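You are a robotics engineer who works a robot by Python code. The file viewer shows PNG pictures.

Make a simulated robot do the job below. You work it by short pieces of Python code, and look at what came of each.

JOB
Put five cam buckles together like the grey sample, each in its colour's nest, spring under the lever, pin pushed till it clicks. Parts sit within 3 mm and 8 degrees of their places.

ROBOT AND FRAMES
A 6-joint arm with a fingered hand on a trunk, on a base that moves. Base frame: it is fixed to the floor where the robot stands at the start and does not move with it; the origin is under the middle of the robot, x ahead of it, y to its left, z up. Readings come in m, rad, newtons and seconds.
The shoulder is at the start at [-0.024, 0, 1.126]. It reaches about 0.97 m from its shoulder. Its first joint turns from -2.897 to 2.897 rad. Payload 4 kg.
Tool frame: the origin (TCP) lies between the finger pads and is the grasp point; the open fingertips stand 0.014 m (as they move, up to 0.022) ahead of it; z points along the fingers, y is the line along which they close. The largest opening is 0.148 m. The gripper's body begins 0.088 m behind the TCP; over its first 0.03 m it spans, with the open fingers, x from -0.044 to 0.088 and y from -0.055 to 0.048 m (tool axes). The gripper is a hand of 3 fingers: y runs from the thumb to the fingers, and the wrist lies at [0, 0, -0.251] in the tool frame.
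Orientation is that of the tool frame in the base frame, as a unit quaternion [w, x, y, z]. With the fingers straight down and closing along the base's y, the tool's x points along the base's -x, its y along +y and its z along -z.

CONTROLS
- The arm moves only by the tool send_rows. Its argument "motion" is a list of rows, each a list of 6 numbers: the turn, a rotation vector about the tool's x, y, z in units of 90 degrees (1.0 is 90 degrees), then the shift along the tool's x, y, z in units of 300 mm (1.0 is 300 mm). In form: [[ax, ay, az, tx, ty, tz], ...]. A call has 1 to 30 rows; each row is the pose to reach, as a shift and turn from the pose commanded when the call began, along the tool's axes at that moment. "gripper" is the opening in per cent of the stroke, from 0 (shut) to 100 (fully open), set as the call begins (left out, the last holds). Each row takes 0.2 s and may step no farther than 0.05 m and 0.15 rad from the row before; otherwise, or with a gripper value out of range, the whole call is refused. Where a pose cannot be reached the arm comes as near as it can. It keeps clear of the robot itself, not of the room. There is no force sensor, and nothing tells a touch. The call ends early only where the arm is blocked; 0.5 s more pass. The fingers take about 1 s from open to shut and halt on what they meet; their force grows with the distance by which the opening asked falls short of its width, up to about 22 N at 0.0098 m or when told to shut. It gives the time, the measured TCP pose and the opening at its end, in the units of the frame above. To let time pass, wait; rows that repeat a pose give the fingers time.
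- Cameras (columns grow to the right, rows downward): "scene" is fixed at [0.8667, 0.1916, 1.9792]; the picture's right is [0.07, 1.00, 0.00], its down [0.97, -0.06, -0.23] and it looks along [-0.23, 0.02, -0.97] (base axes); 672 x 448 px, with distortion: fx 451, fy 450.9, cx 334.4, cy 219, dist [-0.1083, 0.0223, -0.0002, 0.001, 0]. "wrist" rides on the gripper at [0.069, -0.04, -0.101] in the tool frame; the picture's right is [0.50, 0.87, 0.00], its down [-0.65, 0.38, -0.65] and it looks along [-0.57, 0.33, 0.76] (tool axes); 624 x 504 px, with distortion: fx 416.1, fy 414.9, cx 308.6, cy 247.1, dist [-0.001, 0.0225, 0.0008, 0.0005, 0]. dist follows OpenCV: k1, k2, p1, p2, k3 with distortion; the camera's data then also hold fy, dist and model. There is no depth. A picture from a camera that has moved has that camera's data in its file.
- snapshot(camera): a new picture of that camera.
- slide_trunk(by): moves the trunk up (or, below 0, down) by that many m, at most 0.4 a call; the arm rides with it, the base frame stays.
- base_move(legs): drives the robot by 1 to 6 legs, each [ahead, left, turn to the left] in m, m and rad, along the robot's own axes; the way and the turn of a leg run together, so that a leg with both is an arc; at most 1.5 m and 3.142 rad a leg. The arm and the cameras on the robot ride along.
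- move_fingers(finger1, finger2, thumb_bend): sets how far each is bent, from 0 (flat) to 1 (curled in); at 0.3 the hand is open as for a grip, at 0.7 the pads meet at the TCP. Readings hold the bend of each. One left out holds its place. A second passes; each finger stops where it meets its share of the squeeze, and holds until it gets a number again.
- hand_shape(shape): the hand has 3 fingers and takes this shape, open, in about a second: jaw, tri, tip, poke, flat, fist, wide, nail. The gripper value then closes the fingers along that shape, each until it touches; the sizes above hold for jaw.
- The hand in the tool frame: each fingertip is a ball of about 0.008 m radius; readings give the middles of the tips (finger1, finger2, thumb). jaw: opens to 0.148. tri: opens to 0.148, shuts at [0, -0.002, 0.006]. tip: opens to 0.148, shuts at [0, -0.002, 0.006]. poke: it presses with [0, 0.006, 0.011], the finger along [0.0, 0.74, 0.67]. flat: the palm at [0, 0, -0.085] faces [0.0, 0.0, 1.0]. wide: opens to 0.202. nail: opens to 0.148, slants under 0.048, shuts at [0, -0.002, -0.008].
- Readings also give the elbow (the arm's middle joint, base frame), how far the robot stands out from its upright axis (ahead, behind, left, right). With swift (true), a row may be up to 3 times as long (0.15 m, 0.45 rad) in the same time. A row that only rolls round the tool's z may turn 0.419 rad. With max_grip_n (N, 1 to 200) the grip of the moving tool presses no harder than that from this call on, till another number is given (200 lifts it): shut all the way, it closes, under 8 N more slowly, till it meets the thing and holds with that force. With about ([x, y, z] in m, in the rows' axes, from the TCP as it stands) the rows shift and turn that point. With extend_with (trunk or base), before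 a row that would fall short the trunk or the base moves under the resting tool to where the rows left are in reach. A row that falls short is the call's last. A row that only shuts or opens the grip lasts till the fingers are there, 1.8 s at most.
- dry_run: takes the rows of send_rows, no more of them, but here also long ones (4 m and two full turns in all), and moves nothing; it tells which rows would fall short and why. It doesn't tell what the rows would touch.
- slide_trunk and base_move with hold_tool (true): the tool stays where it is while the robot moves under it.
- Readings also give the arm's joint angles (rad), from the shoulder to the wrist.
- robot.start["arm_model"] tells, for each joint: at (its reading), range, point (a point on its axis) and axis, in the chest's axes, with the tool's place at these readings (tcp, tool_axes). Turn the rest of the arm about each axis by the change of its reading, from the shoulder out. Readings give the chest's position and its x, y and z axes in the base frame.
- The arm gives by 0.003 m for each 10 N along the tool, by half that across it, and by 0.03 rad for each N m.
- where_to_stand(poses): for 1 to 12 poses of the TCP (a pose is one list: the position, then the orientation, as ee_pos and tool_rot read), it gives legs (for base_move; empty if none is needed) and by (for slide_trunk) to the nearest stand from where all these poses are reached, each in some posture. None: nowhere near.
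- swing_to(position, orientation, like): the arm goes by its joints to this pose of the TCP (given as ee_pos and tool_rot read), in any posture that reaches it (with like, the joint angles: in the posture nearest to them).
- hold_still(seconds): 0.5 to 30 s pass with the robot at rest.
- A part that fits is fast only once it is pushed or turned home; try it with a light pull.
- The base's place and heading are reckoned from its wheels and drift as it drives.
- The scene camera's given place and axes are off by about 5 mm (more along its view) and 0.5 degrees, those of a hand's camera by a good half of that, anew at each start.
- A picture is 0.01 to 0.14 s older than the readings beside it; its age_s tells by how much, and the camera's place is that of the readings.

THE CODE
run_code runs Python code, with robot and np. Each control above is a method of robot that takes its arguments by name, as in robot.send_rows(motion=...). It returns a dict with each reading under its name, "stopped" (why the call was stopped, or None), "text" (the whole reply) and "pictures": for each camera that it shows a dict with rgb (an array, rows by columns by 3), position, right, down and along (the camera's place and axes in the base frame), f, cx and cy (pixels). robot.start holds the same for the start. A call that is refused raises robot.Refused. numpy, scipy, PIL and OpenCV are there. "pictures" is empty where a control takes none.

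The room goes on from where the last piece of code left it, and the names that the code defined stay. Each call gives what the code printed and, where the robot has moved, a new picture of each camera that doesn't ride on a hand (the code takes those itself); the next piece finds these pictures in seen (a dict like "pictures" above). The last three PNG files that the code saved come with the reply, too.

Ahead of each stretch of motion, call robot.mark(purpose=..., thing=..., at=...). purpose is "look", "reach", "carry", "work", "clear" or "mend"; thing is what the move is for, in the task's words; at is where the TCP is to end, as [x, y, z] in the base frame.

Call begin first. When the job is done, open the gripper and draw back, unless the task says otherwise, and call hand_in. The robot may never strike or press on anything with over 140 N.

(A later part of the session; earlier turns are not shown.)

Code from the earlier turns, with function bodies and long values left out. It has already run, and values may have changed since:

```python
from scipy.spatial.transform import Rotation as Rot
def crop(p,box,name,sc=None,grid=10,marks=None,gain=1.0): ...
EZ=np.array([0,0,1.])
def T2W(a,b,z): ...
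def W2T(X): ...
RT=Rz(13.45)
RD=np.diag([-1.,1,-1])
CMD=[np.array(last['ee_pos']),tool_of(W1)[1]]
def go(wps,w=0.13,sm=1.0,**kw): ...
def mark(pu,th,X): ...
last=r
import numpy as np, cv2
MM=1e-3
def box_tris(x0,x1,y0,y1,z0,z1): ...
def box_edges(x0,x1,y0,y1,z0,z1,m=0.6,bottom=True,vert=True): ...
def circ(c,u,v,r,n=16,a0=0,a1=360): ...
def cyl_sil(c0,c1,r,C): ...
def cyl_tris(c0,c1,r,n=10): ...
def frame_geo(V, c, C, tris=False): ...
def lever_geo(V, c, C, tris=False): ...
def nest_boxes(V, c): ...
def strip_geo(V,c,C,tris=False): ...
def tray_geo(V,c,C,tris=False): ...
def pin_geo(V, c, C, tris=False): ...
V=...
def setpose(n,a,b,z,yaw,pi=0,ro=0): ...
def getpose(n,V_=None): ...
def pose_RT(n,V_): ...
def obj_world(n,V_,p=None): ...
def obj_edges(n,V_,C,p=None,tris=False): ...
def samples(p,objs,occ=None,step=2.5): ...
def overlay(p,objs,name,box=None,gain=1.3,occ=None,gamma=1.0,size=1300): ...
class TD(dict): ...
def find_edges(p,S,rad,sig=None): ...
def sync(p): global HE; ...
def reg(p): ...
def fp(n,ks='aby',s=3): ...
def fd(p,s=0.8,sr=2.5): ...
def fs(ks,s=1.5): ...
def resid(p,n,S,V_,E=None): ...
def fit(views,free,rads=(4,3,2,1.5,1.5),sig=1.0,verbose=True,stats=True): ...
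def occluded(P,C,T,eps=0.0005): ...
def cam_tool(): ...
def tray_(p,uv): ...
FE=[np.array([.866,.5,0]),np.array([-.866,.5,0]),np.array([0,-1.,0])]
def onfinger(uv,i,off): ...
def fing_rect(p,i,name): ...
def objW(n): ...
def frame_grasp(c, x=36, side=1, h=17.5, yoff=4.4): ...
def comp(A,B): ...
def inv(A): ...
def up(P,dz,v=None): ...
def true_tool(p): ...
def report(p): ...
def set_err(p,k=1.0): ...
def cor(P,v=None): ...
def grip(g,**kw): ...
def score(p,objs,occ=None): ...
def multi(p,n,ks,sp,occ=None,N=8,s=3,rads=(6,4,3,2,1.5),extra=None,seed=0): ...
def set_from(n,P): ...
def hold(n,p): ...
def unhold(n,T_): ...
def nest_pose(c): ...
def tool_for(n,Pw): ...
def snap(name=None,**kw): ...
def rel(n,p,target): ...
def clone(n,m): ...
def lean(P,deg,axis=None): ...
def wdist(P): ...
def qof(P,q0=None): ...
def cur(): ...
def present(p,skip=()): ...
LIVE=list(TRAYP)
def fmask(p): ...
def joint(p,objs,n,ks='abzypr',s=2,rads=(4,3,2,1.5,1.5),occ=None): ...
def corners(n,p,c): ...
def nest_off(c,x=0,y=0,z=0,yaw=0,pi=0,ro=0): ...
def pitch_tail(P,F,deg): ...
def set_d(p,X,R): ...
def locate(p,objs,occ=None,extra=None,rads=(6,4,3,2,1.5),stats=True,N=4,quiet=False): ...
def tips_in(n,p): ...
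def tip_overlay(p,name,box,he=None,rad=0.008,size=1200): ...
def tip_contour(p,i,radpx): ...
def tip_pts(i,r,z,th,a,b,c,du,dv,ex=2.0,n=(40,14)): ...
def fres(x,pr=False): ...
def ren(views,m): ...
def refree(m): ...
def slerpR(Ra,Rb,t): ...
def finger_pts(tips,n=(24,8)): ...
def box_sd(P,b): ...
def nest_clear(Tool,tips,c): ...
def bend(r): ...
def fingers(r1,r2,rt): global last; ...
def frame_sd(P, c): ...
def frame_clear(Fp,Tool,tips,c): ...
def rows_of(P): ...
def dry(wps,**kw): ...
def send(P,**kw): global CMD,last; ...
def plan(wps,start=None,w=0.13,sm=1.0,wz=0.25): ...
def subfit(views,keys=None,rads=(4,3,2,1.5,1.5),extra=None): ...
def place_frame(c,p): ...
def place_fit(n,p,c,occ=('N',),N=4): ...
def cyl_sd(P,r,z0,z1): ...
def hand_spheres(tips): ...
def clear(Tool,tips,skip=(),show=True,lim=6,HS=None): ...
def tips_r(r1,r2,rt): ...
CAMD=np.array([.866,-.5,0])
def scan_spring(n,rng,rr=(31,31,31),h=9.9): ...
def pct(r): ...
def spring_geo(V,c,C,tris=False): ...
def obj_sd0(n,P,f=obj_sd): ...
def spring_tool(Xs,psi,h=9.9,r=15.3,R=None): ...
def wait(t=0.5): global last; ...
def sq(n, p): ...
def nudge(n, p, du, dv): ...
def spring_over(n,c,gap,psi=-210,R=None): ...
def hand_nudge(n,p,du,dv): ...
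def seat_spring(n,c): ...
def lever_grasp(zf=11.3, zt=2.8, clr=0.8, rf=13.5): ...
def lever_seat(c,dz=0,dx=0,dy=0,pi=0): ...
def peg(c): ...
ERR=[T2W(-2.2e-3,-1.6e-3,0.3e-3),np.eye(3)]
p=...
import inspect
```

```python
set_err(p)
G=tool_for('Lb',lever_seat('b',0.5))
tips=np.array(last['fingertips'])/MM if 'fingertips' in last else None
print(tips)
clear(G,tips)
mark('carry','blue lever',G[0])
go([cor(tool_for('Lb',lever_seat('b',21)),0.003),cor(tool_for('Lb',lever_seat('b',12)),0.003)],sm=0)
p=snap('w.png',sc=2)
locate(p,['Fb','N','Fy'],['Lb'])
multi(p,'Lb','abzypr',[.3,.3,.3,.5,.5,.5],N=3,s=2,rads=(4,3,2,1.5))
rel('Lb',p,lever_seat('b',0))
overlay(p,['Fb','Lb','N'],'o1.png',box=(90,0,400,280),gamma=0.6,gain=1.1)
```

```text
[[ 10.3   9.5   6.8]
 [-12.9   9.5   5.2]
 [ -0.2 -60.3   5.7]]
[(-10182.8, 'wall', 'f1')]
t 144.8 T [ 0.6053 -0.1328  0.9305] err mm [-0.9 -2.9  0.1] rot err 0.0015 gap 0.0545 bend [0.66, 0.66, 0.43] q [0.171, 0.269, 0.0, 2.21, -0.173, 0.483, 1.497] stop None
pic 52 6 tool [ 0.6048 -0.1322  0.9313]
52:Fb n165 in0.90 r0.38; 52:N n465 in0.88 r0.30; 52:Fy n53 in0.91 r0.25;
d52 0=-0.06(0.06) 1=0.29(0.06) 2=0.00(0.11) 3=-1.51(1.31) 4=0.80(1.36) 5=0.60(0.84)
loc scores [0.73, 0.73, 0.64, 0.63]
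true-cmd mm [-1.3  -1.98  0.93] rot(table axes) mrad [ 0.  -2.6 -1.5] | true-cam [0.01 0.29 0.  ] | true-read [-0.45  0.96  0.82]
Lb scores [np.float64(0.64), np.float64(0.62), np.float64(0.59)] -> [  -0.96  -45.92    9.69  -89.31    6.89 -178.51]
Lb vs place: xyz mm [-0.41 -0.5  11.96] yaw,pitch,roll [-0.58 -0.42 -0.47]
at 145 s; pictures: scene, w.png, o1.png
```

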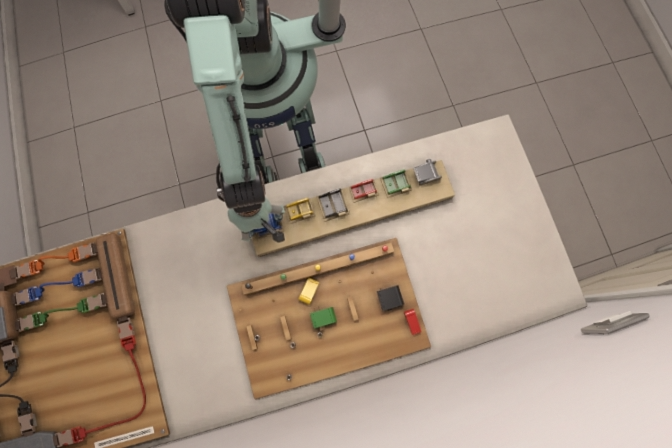

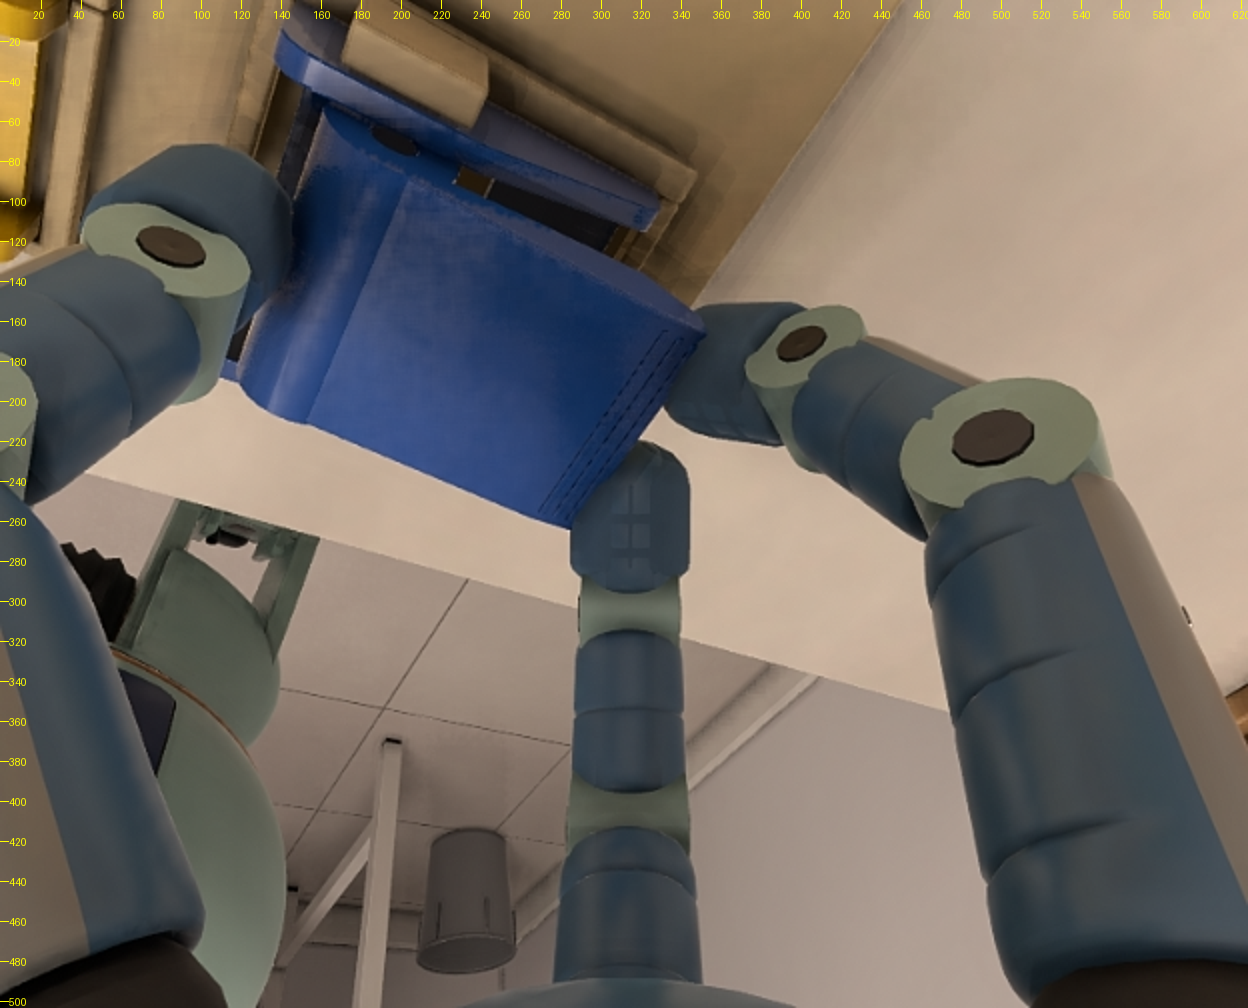

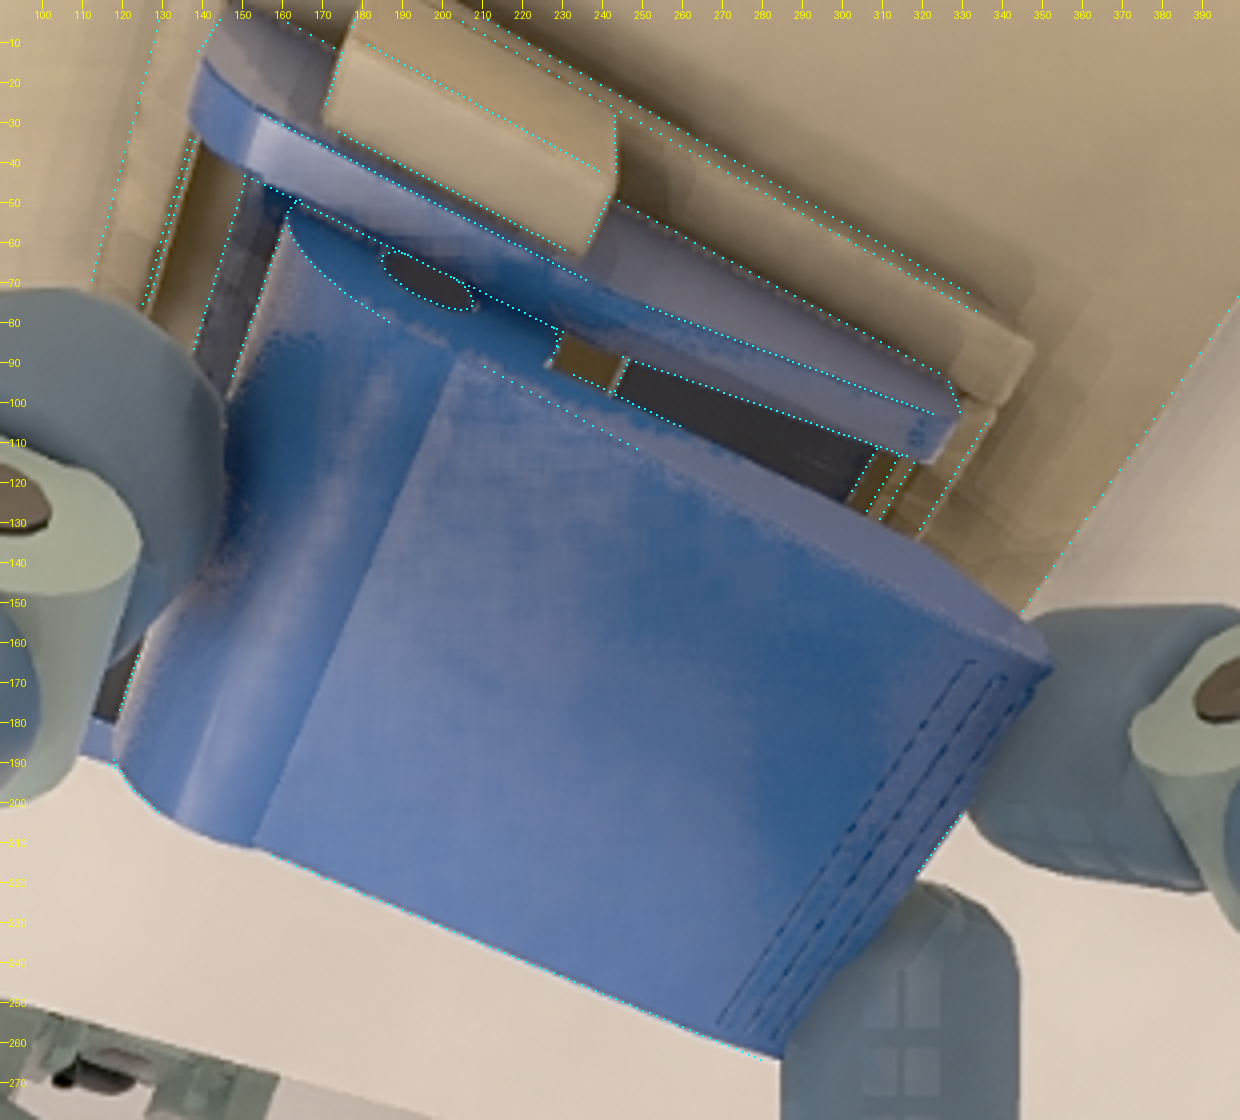

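```python
setpose('Lb',[-1.0,-45.87,9.75,-89.6,6.6,-178.2]) if False else None
```

```text
at 145 s; pictures: none, as the robot has not moved
```

```python
setpose('Lb',-1.0,-45.87,9.75,-89.6,6.6,-178.2)
set_err(p)
G=tool_for('Lb',lever_seat('b',0.6))
clear(G,np.array(last['fingertips']))
go([cor(tool_for('Lb',lever_seat('b',8)),0.003),cor(G,0.0025)],sm=0)
p=snap('w.png',sc=2)
locate(p,['Fb','N','Fy'],['Lb'])
multi(p,'Lb','abzypr',[.3,.3,.3,.5,.5,.5],occ=['Fb'],N=3,s=1,rads=(4,3,2,1.5))
rel('Lb',p,lever_seat('b',0))
overlay(p,['Fb','Lb','N'],'o1.png',box=(90,0,400,280),gamma=0.6,gain=1.1)
```

```text
[(2.5, 'Fb', 'th'), (4.9, 'N', 'th')]
t 146.1 T [ 0.6051 -0.1299  0.9168] err mm [-0.9 -0.5 -2.4] rot err 0.0053 gap 0.0545 bend [0.66, 0.66, 0.43] q [0.169, 0.295, 0.0, 2.217, -0.187, 0.45, 1.515] stop None
pic 53 6 tool [ 0.6046 -0.1315  0.9185]
53:Fb n222 in0.80 r0.32; 53:N n464 in0.84 r0.30; 53:Fy n20 in0.75 r0.39;
d53 0=-0.27(0.04) 1=0.24(0.05) 2=1.09(0.08) 3=-2.04(1.23) 4=-1.85(1.09) 5=0.86(0.74)
loc scores [0.74, 0.74, 0.74, 0.73]
true-cmd mm [-1.56 -1.78  0.41] rot(table axes) mrad [ 2.2 -3.5 -6.2] | true-cam [-0.2   0.3   1.09] | true-read [-0.68 -1.28  2.79]
Lb scores [np.float64(0.75), np.float64(0.73), np.float64(0.7)] -> [  -0.93  -45.89    9.5   -89.39    6.86 -177.76]
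Lb vs place: xyz mm [ 0.28 -0.02  0.43] yaw,pitch,roll [-0.47 -0.39  0.36]
at 146 s; pictures: scene, w.png, o1.png
```

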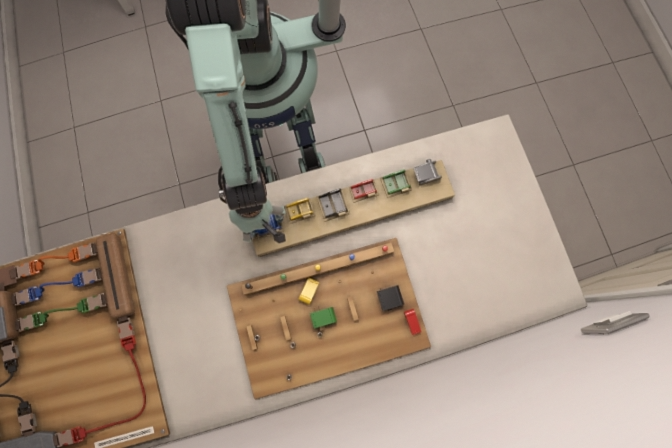

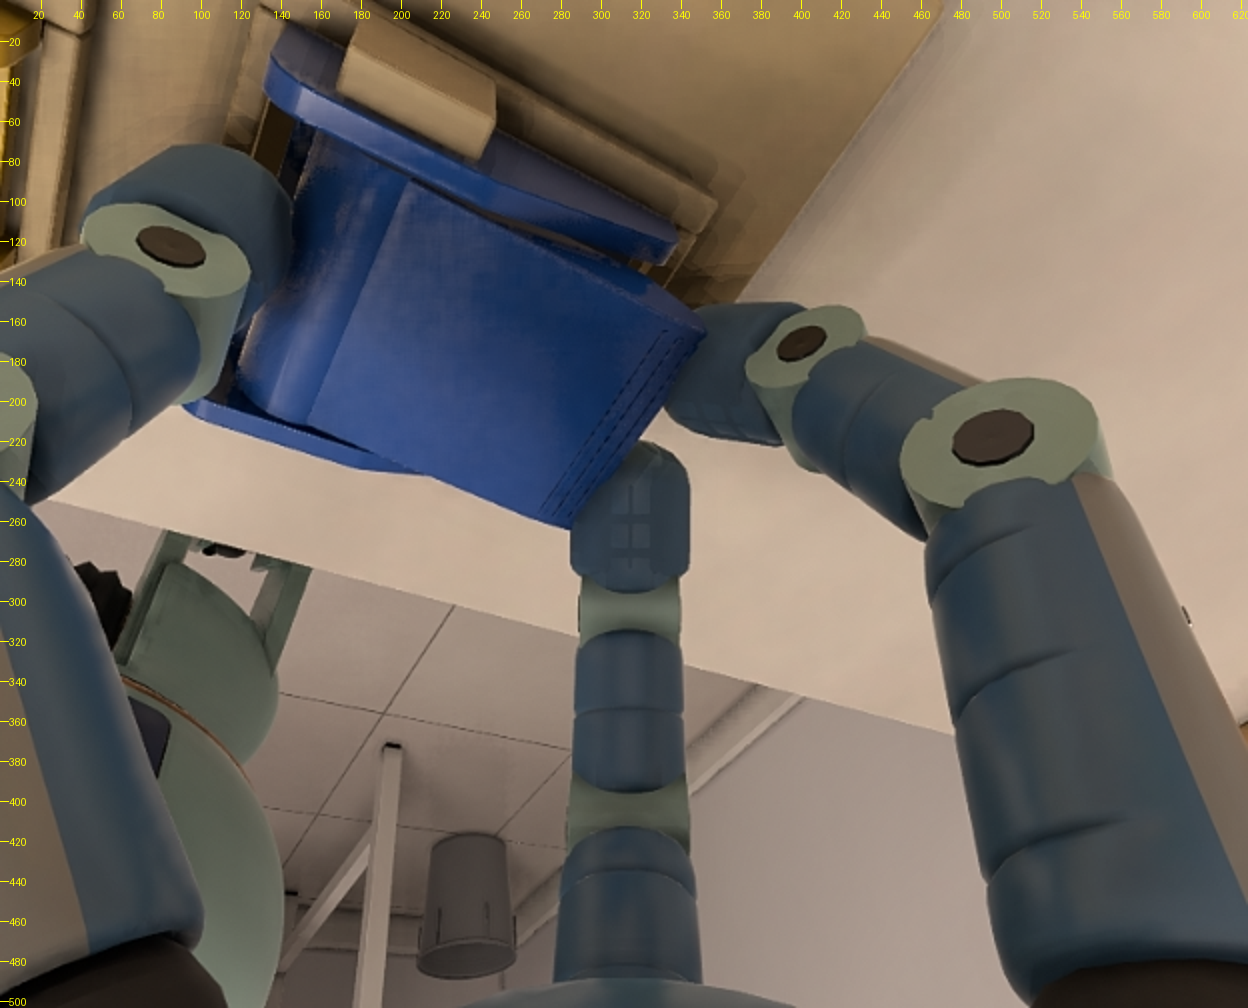

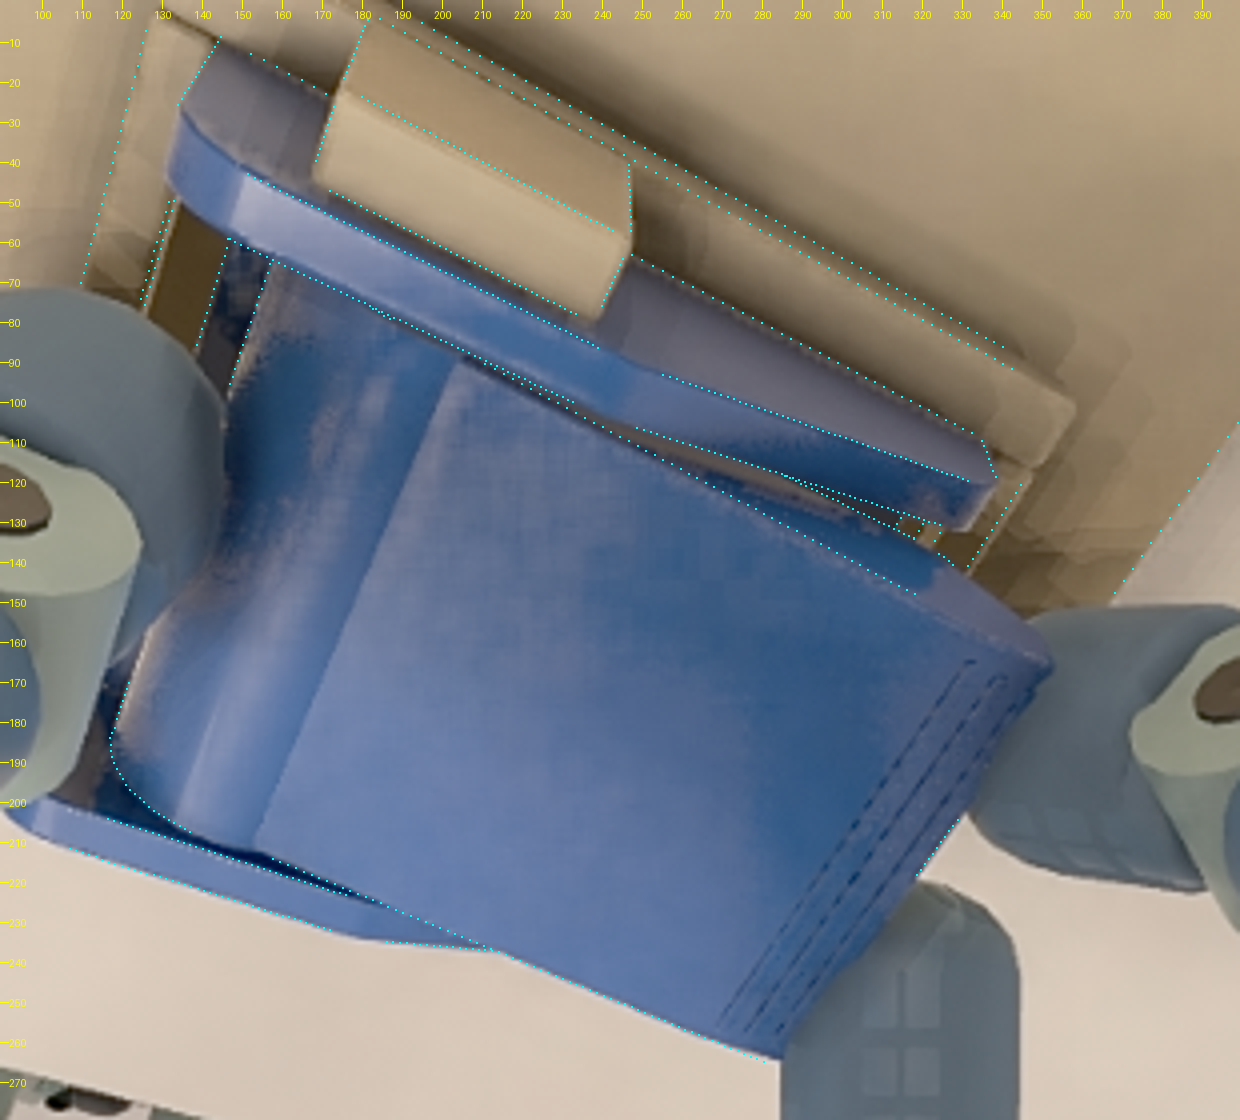

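```python
print(LIVE); print(FE)
for n in ['S1','S2','S3','S5','S4']: print(n,getpose(n).round(1),V.get(n+'.on'))
```

```text
['Fy', 'Fr', 'Fk', 'Fb', 'Fg', 'Lg', 'Lb', 'Lk', 'Ly', 'Lr', 'S1', 'S2', 'S3', 'S4', 'S5', 'Pk', 'Pg', 'Py', 'Pb', 'Pr']
[array([0.866, 0.5  , 0.   ]), array([-0.866,  0.5  ,  0.   ]), array([ 0., -1.,  0.])]
S1 [ 865.4 -201.1    0.     0.     0.     0. ] T
S2 [ 905.6 -122.4    0.     0.     0.     0. ] T
S3 [899.5 -52.5   0.    0.    0.    0. ] T
S5 [ 974.6 -151.9    0.     0.     0.     0. ] T
S4 [ 603.5 -115.5  894.6    0.     0.     0. ] None
at 146 s; pictures: none, as the robot has not moved
```

```python
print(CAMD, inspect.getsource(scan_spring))
for n in ['S2','S1','S3','S5']:
    scan_spring(n,range(-240,-59,15),rr=(19,31,19),h=10.7)
for n in ['S2','S1','S5']:
    for psi in [-210,-180,-150,-120]:
        T_=spring_tool(objW(n)[0],psi,10.7);print(n,psi,wdist(T_),qof(T_))
print(W2T(CMD[0]),Rot.from_matrix((RT.T@CMD[1])@RD.T).as_euler('ZYX',degrees=True))
```

```text
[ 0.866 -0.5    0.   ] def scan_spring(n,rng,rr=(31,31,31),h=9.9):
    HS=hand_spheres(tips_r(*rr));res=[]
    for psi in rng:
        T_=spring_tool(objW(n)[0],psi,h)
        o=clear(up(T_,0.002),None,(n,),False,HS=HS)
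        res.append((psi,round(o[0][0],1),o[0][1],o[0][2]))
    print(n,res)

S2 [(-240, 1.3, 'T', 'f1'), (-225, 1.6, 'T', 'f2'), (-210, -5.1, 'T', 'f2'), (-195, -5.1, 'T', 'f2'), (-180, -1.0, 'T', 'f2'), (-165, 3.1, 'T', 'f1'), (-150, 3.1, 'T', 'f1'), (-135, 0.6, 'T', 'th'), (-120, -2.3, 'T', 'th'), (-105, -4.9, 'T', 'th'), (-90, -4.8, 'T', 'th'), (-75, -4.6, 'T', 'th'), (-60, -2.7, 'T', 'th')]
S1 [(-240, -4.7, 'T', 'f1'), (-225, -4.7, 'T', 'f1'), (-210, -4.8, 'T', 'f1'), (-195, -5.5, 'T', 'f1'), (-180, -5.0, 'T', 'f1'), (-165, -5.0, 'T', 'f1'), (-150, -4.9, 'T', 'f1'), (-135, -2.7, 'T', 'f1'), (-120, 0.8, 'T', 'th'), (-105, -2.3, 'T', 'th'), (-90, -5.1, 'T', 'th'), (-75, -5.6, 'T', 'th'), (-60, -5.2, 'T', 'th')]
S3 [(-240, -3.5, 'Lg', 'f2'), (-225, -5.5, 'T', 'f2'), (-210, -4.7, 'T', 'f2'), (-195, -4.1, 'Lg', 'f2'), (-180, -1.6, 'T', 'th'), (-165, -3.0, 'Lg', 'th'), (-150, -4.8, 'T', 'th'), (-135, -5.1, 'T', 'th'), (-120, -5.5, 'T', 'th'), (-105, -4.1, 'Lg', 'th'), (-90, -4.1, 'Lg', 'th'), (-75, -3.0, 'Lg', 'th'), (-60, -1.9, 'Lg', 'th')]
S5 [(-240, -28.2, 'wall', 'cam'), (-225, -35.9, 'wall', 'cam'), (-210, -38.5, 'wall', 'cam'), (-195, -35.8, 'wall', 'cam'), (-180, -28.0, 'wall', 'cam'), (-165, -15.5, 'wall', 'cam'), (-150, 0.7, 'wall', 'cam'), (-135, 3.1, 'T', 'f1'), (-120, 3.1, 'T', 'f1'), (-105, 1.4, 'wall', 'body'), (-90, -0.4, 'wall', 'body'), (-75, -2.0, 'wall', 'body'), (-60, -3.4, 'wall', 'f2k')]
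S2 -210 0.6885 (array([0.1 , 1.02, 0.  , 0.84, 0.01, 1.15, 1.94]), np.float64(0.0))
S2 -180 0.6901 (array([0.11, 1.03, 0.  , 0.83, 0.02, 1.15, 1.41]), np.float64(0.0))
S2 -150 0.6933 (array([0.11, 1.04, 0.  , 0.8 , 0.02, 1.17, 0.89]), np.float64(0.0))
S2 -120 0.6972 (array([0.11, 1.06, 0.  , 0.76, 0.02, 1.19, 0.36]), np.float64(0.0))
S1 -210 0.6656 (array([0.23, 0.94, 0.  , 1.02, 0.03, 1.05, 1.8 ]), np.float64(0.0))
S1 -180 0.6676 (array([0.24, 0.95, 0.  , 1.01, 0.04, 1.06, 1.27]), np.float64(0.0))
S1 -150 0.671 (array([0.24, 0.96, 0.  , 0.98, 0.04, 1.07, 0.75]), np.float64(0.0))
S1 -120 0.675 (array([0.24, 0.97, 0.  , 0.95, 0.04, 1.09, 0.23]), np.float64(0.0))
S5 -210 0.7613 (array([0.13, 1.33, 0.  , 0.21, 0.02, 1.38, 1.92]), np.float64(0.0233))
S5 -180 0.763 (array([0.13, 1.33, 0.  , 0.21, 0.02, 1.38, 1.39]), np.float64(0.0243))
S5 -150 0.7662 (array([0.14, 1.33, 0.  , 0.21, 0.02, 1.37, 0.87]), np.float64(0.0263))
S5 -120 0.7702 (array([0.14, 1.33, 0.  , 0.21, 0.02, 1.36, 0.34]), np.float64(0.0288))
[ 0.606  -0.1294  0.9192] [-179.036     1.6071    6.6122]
at 146 s; pictures: none, as the robot has not moved
```

```python
Trel=true_tool(p)
mark('clear','blue lever',CMD[0]+EZ*0.03)
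fingers(23,23,63)
unhold('Lb',Trel)
go([up(CMD,0.010,0.005),up(CMD,0.030,0.012)],sm=0)
p=snap('w.png',sc=2)
locate(p,['Fb','N','Fy'],['Lb'])
multi(p,'Lb','abzyp',[.3,.5,.3,.5,1],occ=['Fb'],N=4,s=1.5,rads=(4,3,2,1.5))
rel('Lb',p,lever_seat('b',0))
overlay(p,['Fb','Lb','N'],'o1.png',box=(90,0,400,280),gamma=0.6,gain=1.1)
```

```text
t 147.4 T [ 0.605  -0.1298  0.917 ] err mm [-1.  -0.4 -2.2] rot err 0.0069 gap 0.0641 bend [0.62, 0.61, 0.41] q [0.169, 0.295, 0.0, 2.217, -0.185, 0.45, 1.513] stop None
[[19.7, 12.1, 5.9], [-20.0, 11.4, 6.3], [-0.2, -65.1, 6.1]]
t 148.7 T [ 0.6052 -0.1296  0.9481] err mm [-0.8 -0.2 -1.1] rot err 0.0069 gap 0.0652 bend [0.61, 0.61, 0.41] q [0.171, 0.225, 0.0, 2.206, -0.159, 0.529, 1.482] stop None
pic 54 6 tool [ 0.6048 -0.1305  0.9481]
54:Fb n178 in0.94 r0.28; 54:N n398 in0.80 r0.34; 54:Fy n48 in0.96 r0.20;
d54 0=-0.87(0.07) 1=-0.46(0.09) 2=1.12(0.10) 3=1.38(1.41) 4=-0.74(1.48) 5=-0.36(0.89)
loc scores [0.72, 0.72, 0.72, 0.72]
true-cmd mm [-2.15 -1.39  0.01] rot(table axes) mrad [ 4.  -6.3 -5.8] | true-cam [-0.95 -0.24  1.12] | true-read [-1.34 -1.18  1.09]
Lb scores [np.float64(0.78), np.float64(0.78), np.float64(0.78), np.float64(0.71)] -> [603.51 -86.09 905.01  90.13  -0.43   0.36]
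Lb vs place: xyz mm [ 0.85 -0.08  0.49] yaw,pitch,roll [-0.35 -0.43  0.36]
at 149 s; pictures: scene, w.png, o1.png
```

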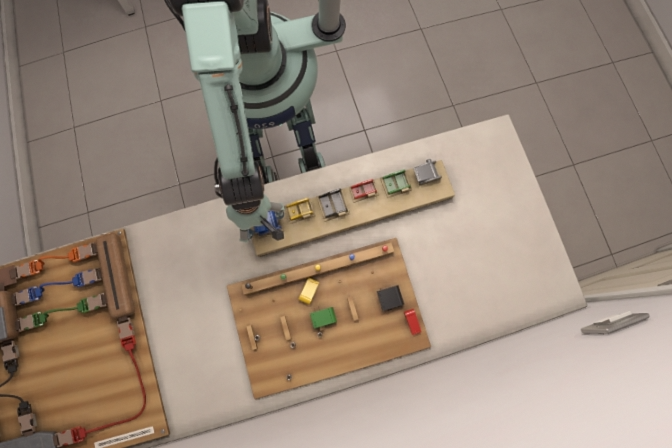

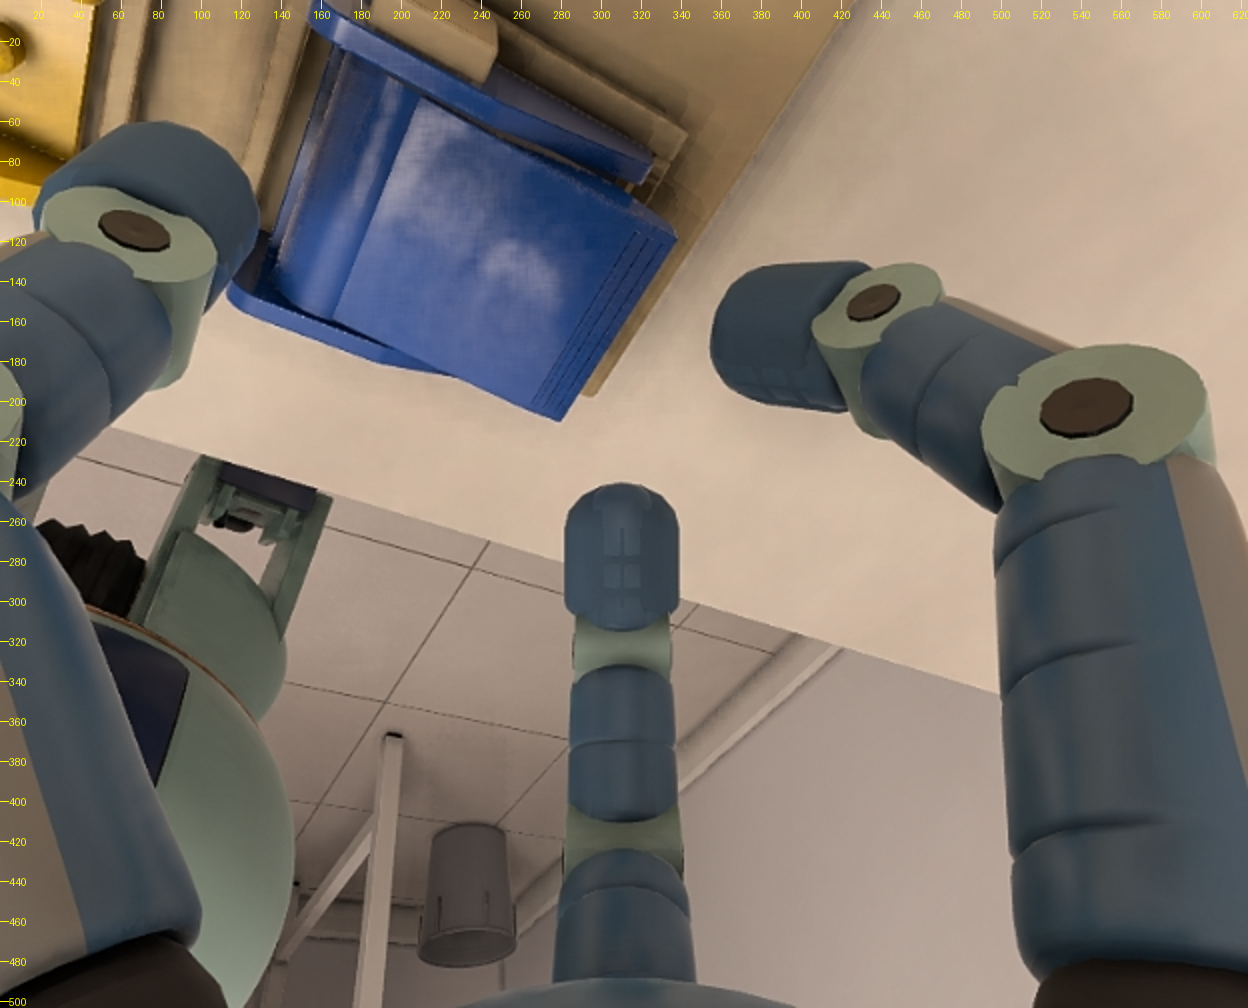

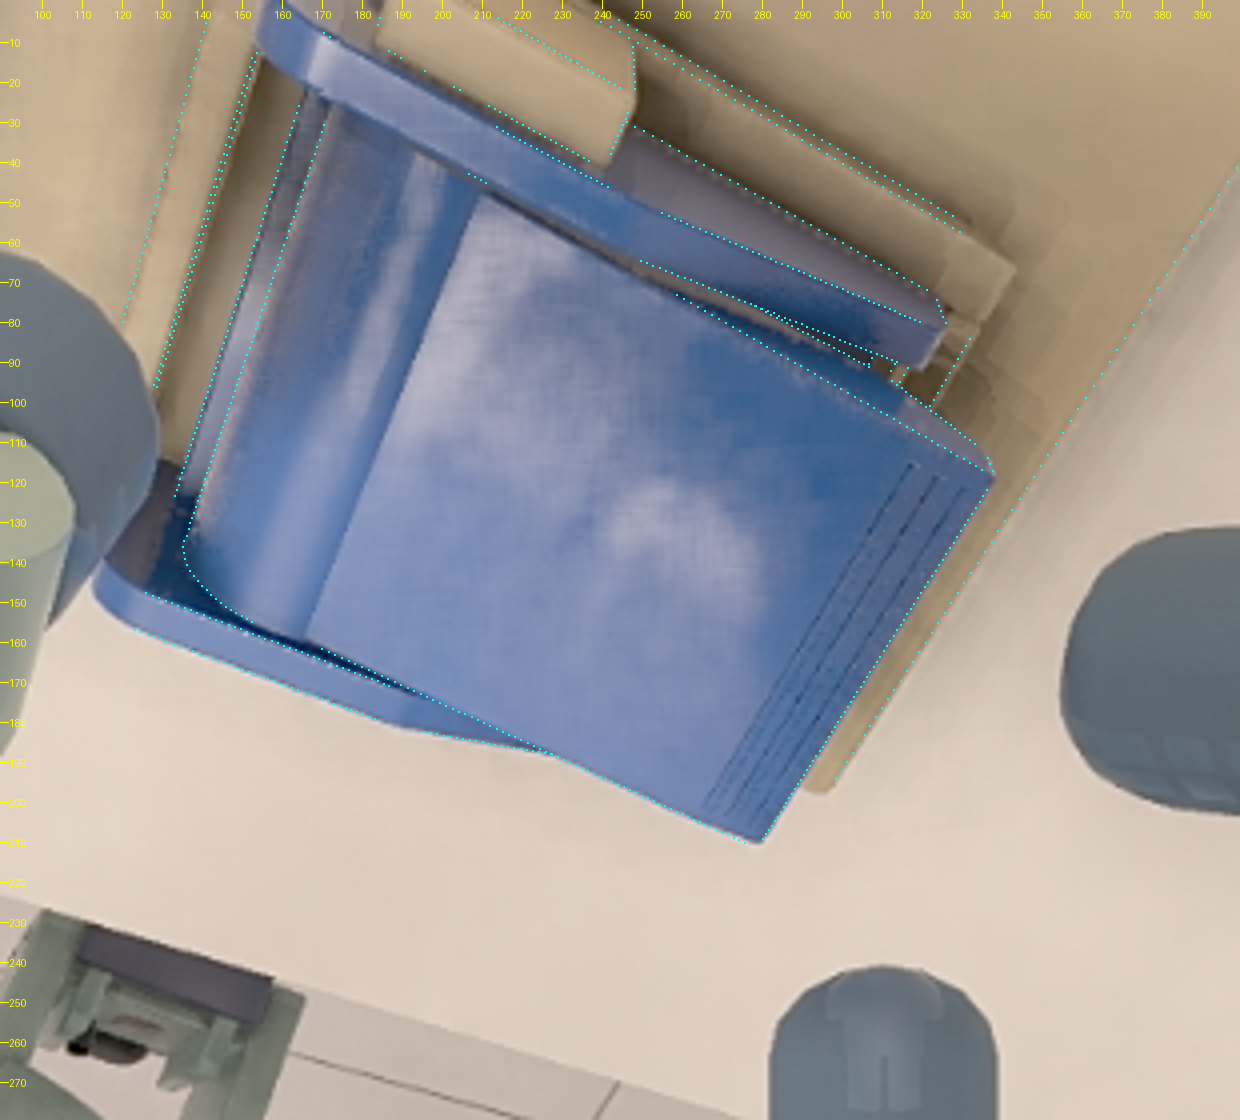

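```python
ERR_TRAY=[T2W(-1.3e-3,-1.9e-3,0.6e-3),np.eye(3)]
ERR[0],ERR[1]=ERR_TRAY
psi=-157
G=spring_tool(objW('S2')[0],psi,10.7)
mark('reach','spring',G[0])
Rm=slerpR(CMD[1],G[1],0.5)
go([(T2W(0.70,-0.128,0.962),slerpR(CMD[1],G[1],0.35)),(T2W(0.80,-0.122,0.957),slerpR(CMD[1],G[1],0.75)),cor(up(G,0.026),0.03)],gripper=pct(19),max_grip_n=30)
fingers(19,31,19)
p=snap('w.png',sc=2)
locate(p,['T','Lg'])
overlay(p,['T','S2','S1','S3','Lg'],'o1.png',box=(0,0,624,504))
```

```text
t 151.4 T [ 0.9004 -0.1268  0.9112] err mm [-1.9 -0.2 -0.3] rot err 0.0066 gap 0.0217 bend [0.64, 0.64, 0.64] q [0.11, 0.998, 0.0, 0.815, 0.012, 1.194, 1.014] stop None
t 152.2 T [ 0.9003 -0.127   0.9114] err mm [-2.  -0.4 -0.1] rot err 0.008 gap 0.0177 bend [0.64, 0.57, 0.64] q [0.11, 0.997, 0.0, 0.819, 0.012, 1.192, 1.014] stop None
[[16.6, 8.7, 6.3], [-26.8, 16.4, 6.4], [0.5, -18.7, 6.2]]
pic 55 6 tool [ 0.8997 -0.1271  0.9127]
55:T n257 in0.84 r0.28; 55:Lg n82 in0.91 r0.27;
d55 0=0.99(0.10) 1=-1.19(0.06) 2=0.37(0.12) 3=0.33(1.06) 4=0.37(0.88) 5=0.97(0.74)
loc scores [0.73, 0.66, 0.66, 0.66]
true-cmd mm [-1.93 -1.96  1.61] rot(table axes) mrad [ 0.4 -6.6 -1. ] | true-cam [ 0.68 -1.39  0.37] | true-read [ 0.08 -1.56  1.67]
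at 152 s; pictures: scene, w.png, o1.png
```

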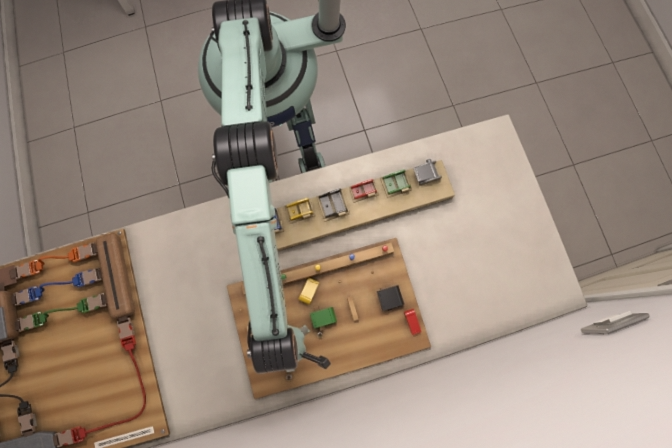

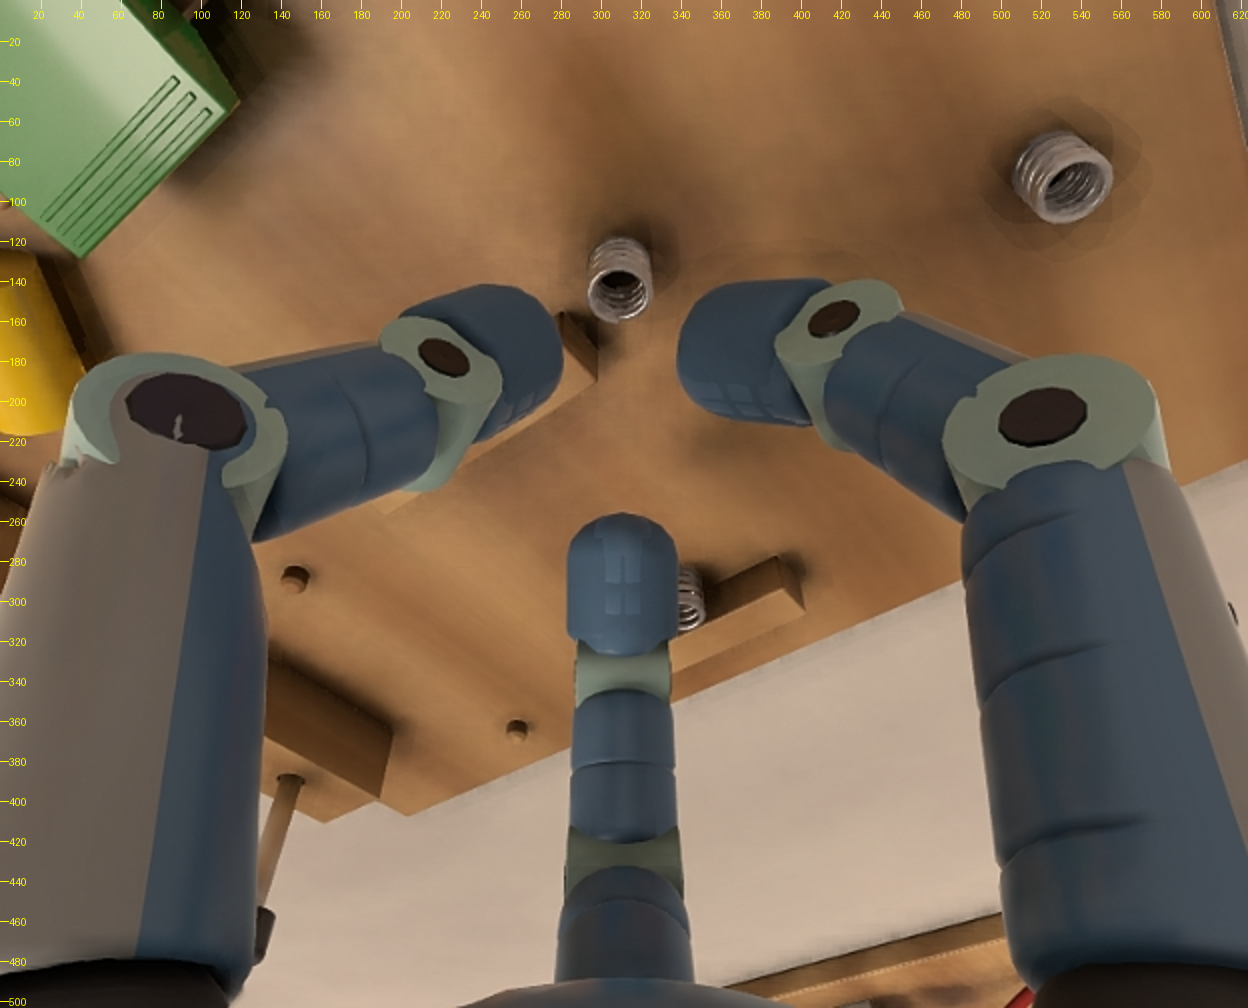

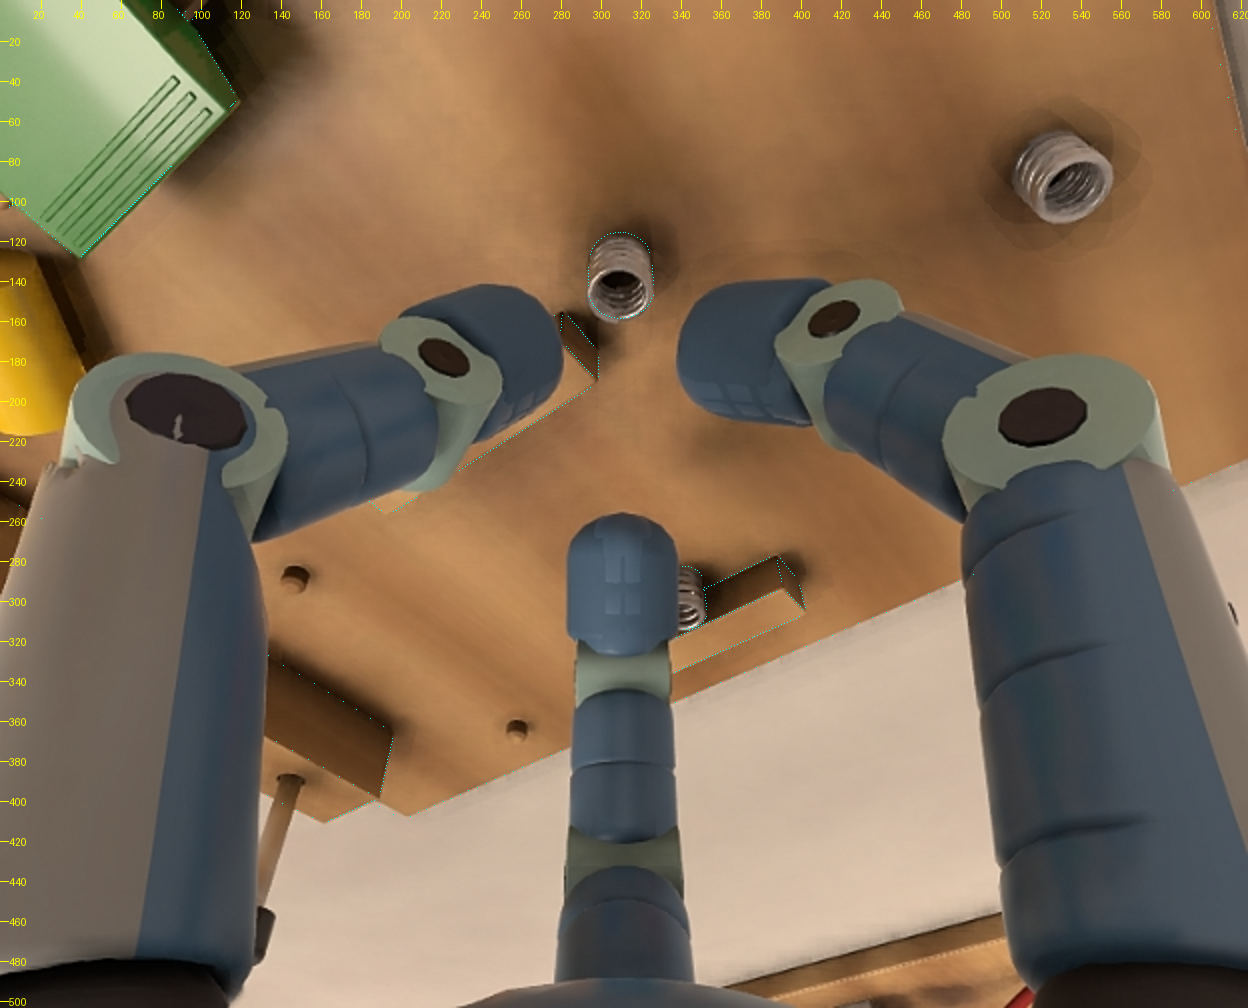

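```python
multi(p,'S2','ab',0.6,N=4,s=2,rads=(3,2,1.5))
multi(p,'S5','ab',1.0,N=4,s=2,rads=(4,3,2,1.5))
set_err(p)
G=spring_tool(objW('S2')[0],psi,10.7)
clear(G,tips_r(19,31,19),('S2',))
go([cor(up(G,0.008),0.009),cor(G,0.004)],sm=0,max_grip_n=5)
fingers(11.5,None,11.5)
p=snap('w.png',sc=2)
locate(p,['T','Lg'])
overlay(p,['T','S2'],'o1.png',box=(220,120,420,280))
```

```text
S2 scores [np.float64(0.38), np.float64(0.38), np.float64(0.31), np.float64(0.31)] -> [ 905.13 -122.41    0.      0.      0.      0.  ]
S5 scores [np.float64(0.58), np.float64(0.38), np.float64(0.24), np.float64(0.19)] -> [ 974.57 -152.93    0.      0.      0.      0.  ]
[(1.1, 'T', 'f1'), (1.7, 'T', 'f2'), (2.7, 'T', 'th')]
t 153.7 T [ 0.9009 -0.1277  0.8856] err mm [-1.6 -1.2  1.2] rot err 0.0056 gap 0.0177 bend [0.64, 0.57, 0.64] q [0.11, 1.045, 0.0, 0.796, 0.014, 1.173, 1.012] stop None
t 155.0 T [ 0.9013 -0.1277  0.8858] err mm [-1.1 -1.2  1.4] rot err 0.0056 gap 0.01 bend [0.66, 0.57, 0.68] q [0.11, 1.047, 0.0, 0.794, 0.014, 1.175, 1.012] stop None
[[13.1, 7.7, 7.1], [-28.6, 16.0, 6.0], [0.2, -13.4, 6.8]]
pic 56 6 tool [ 0.899  -0.1281  0.8849]
56:T n305 in0.73 r0.38; 56:Lg n126 in0.71 r0.40;
d56 0=2.90(0.08) 1=-0.08(0.04) 2=1.57(0.10) 3=2.31(1.00) 4=1.34(0.82) 5=-1.79(0.71)
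loc scores [0.61, 0.61, 0.61, 0.56]
true-cmd mm [-0.63 -2.28  2.05] rot(table axes) mrad [ 3.5 -5.9 -1.4] | true-cam [ 2.8  -0.75  1.57] | true-read [ 0.51 -1.09  0.69]
at 155 s; pictures: scene, w.png, o1.png
```

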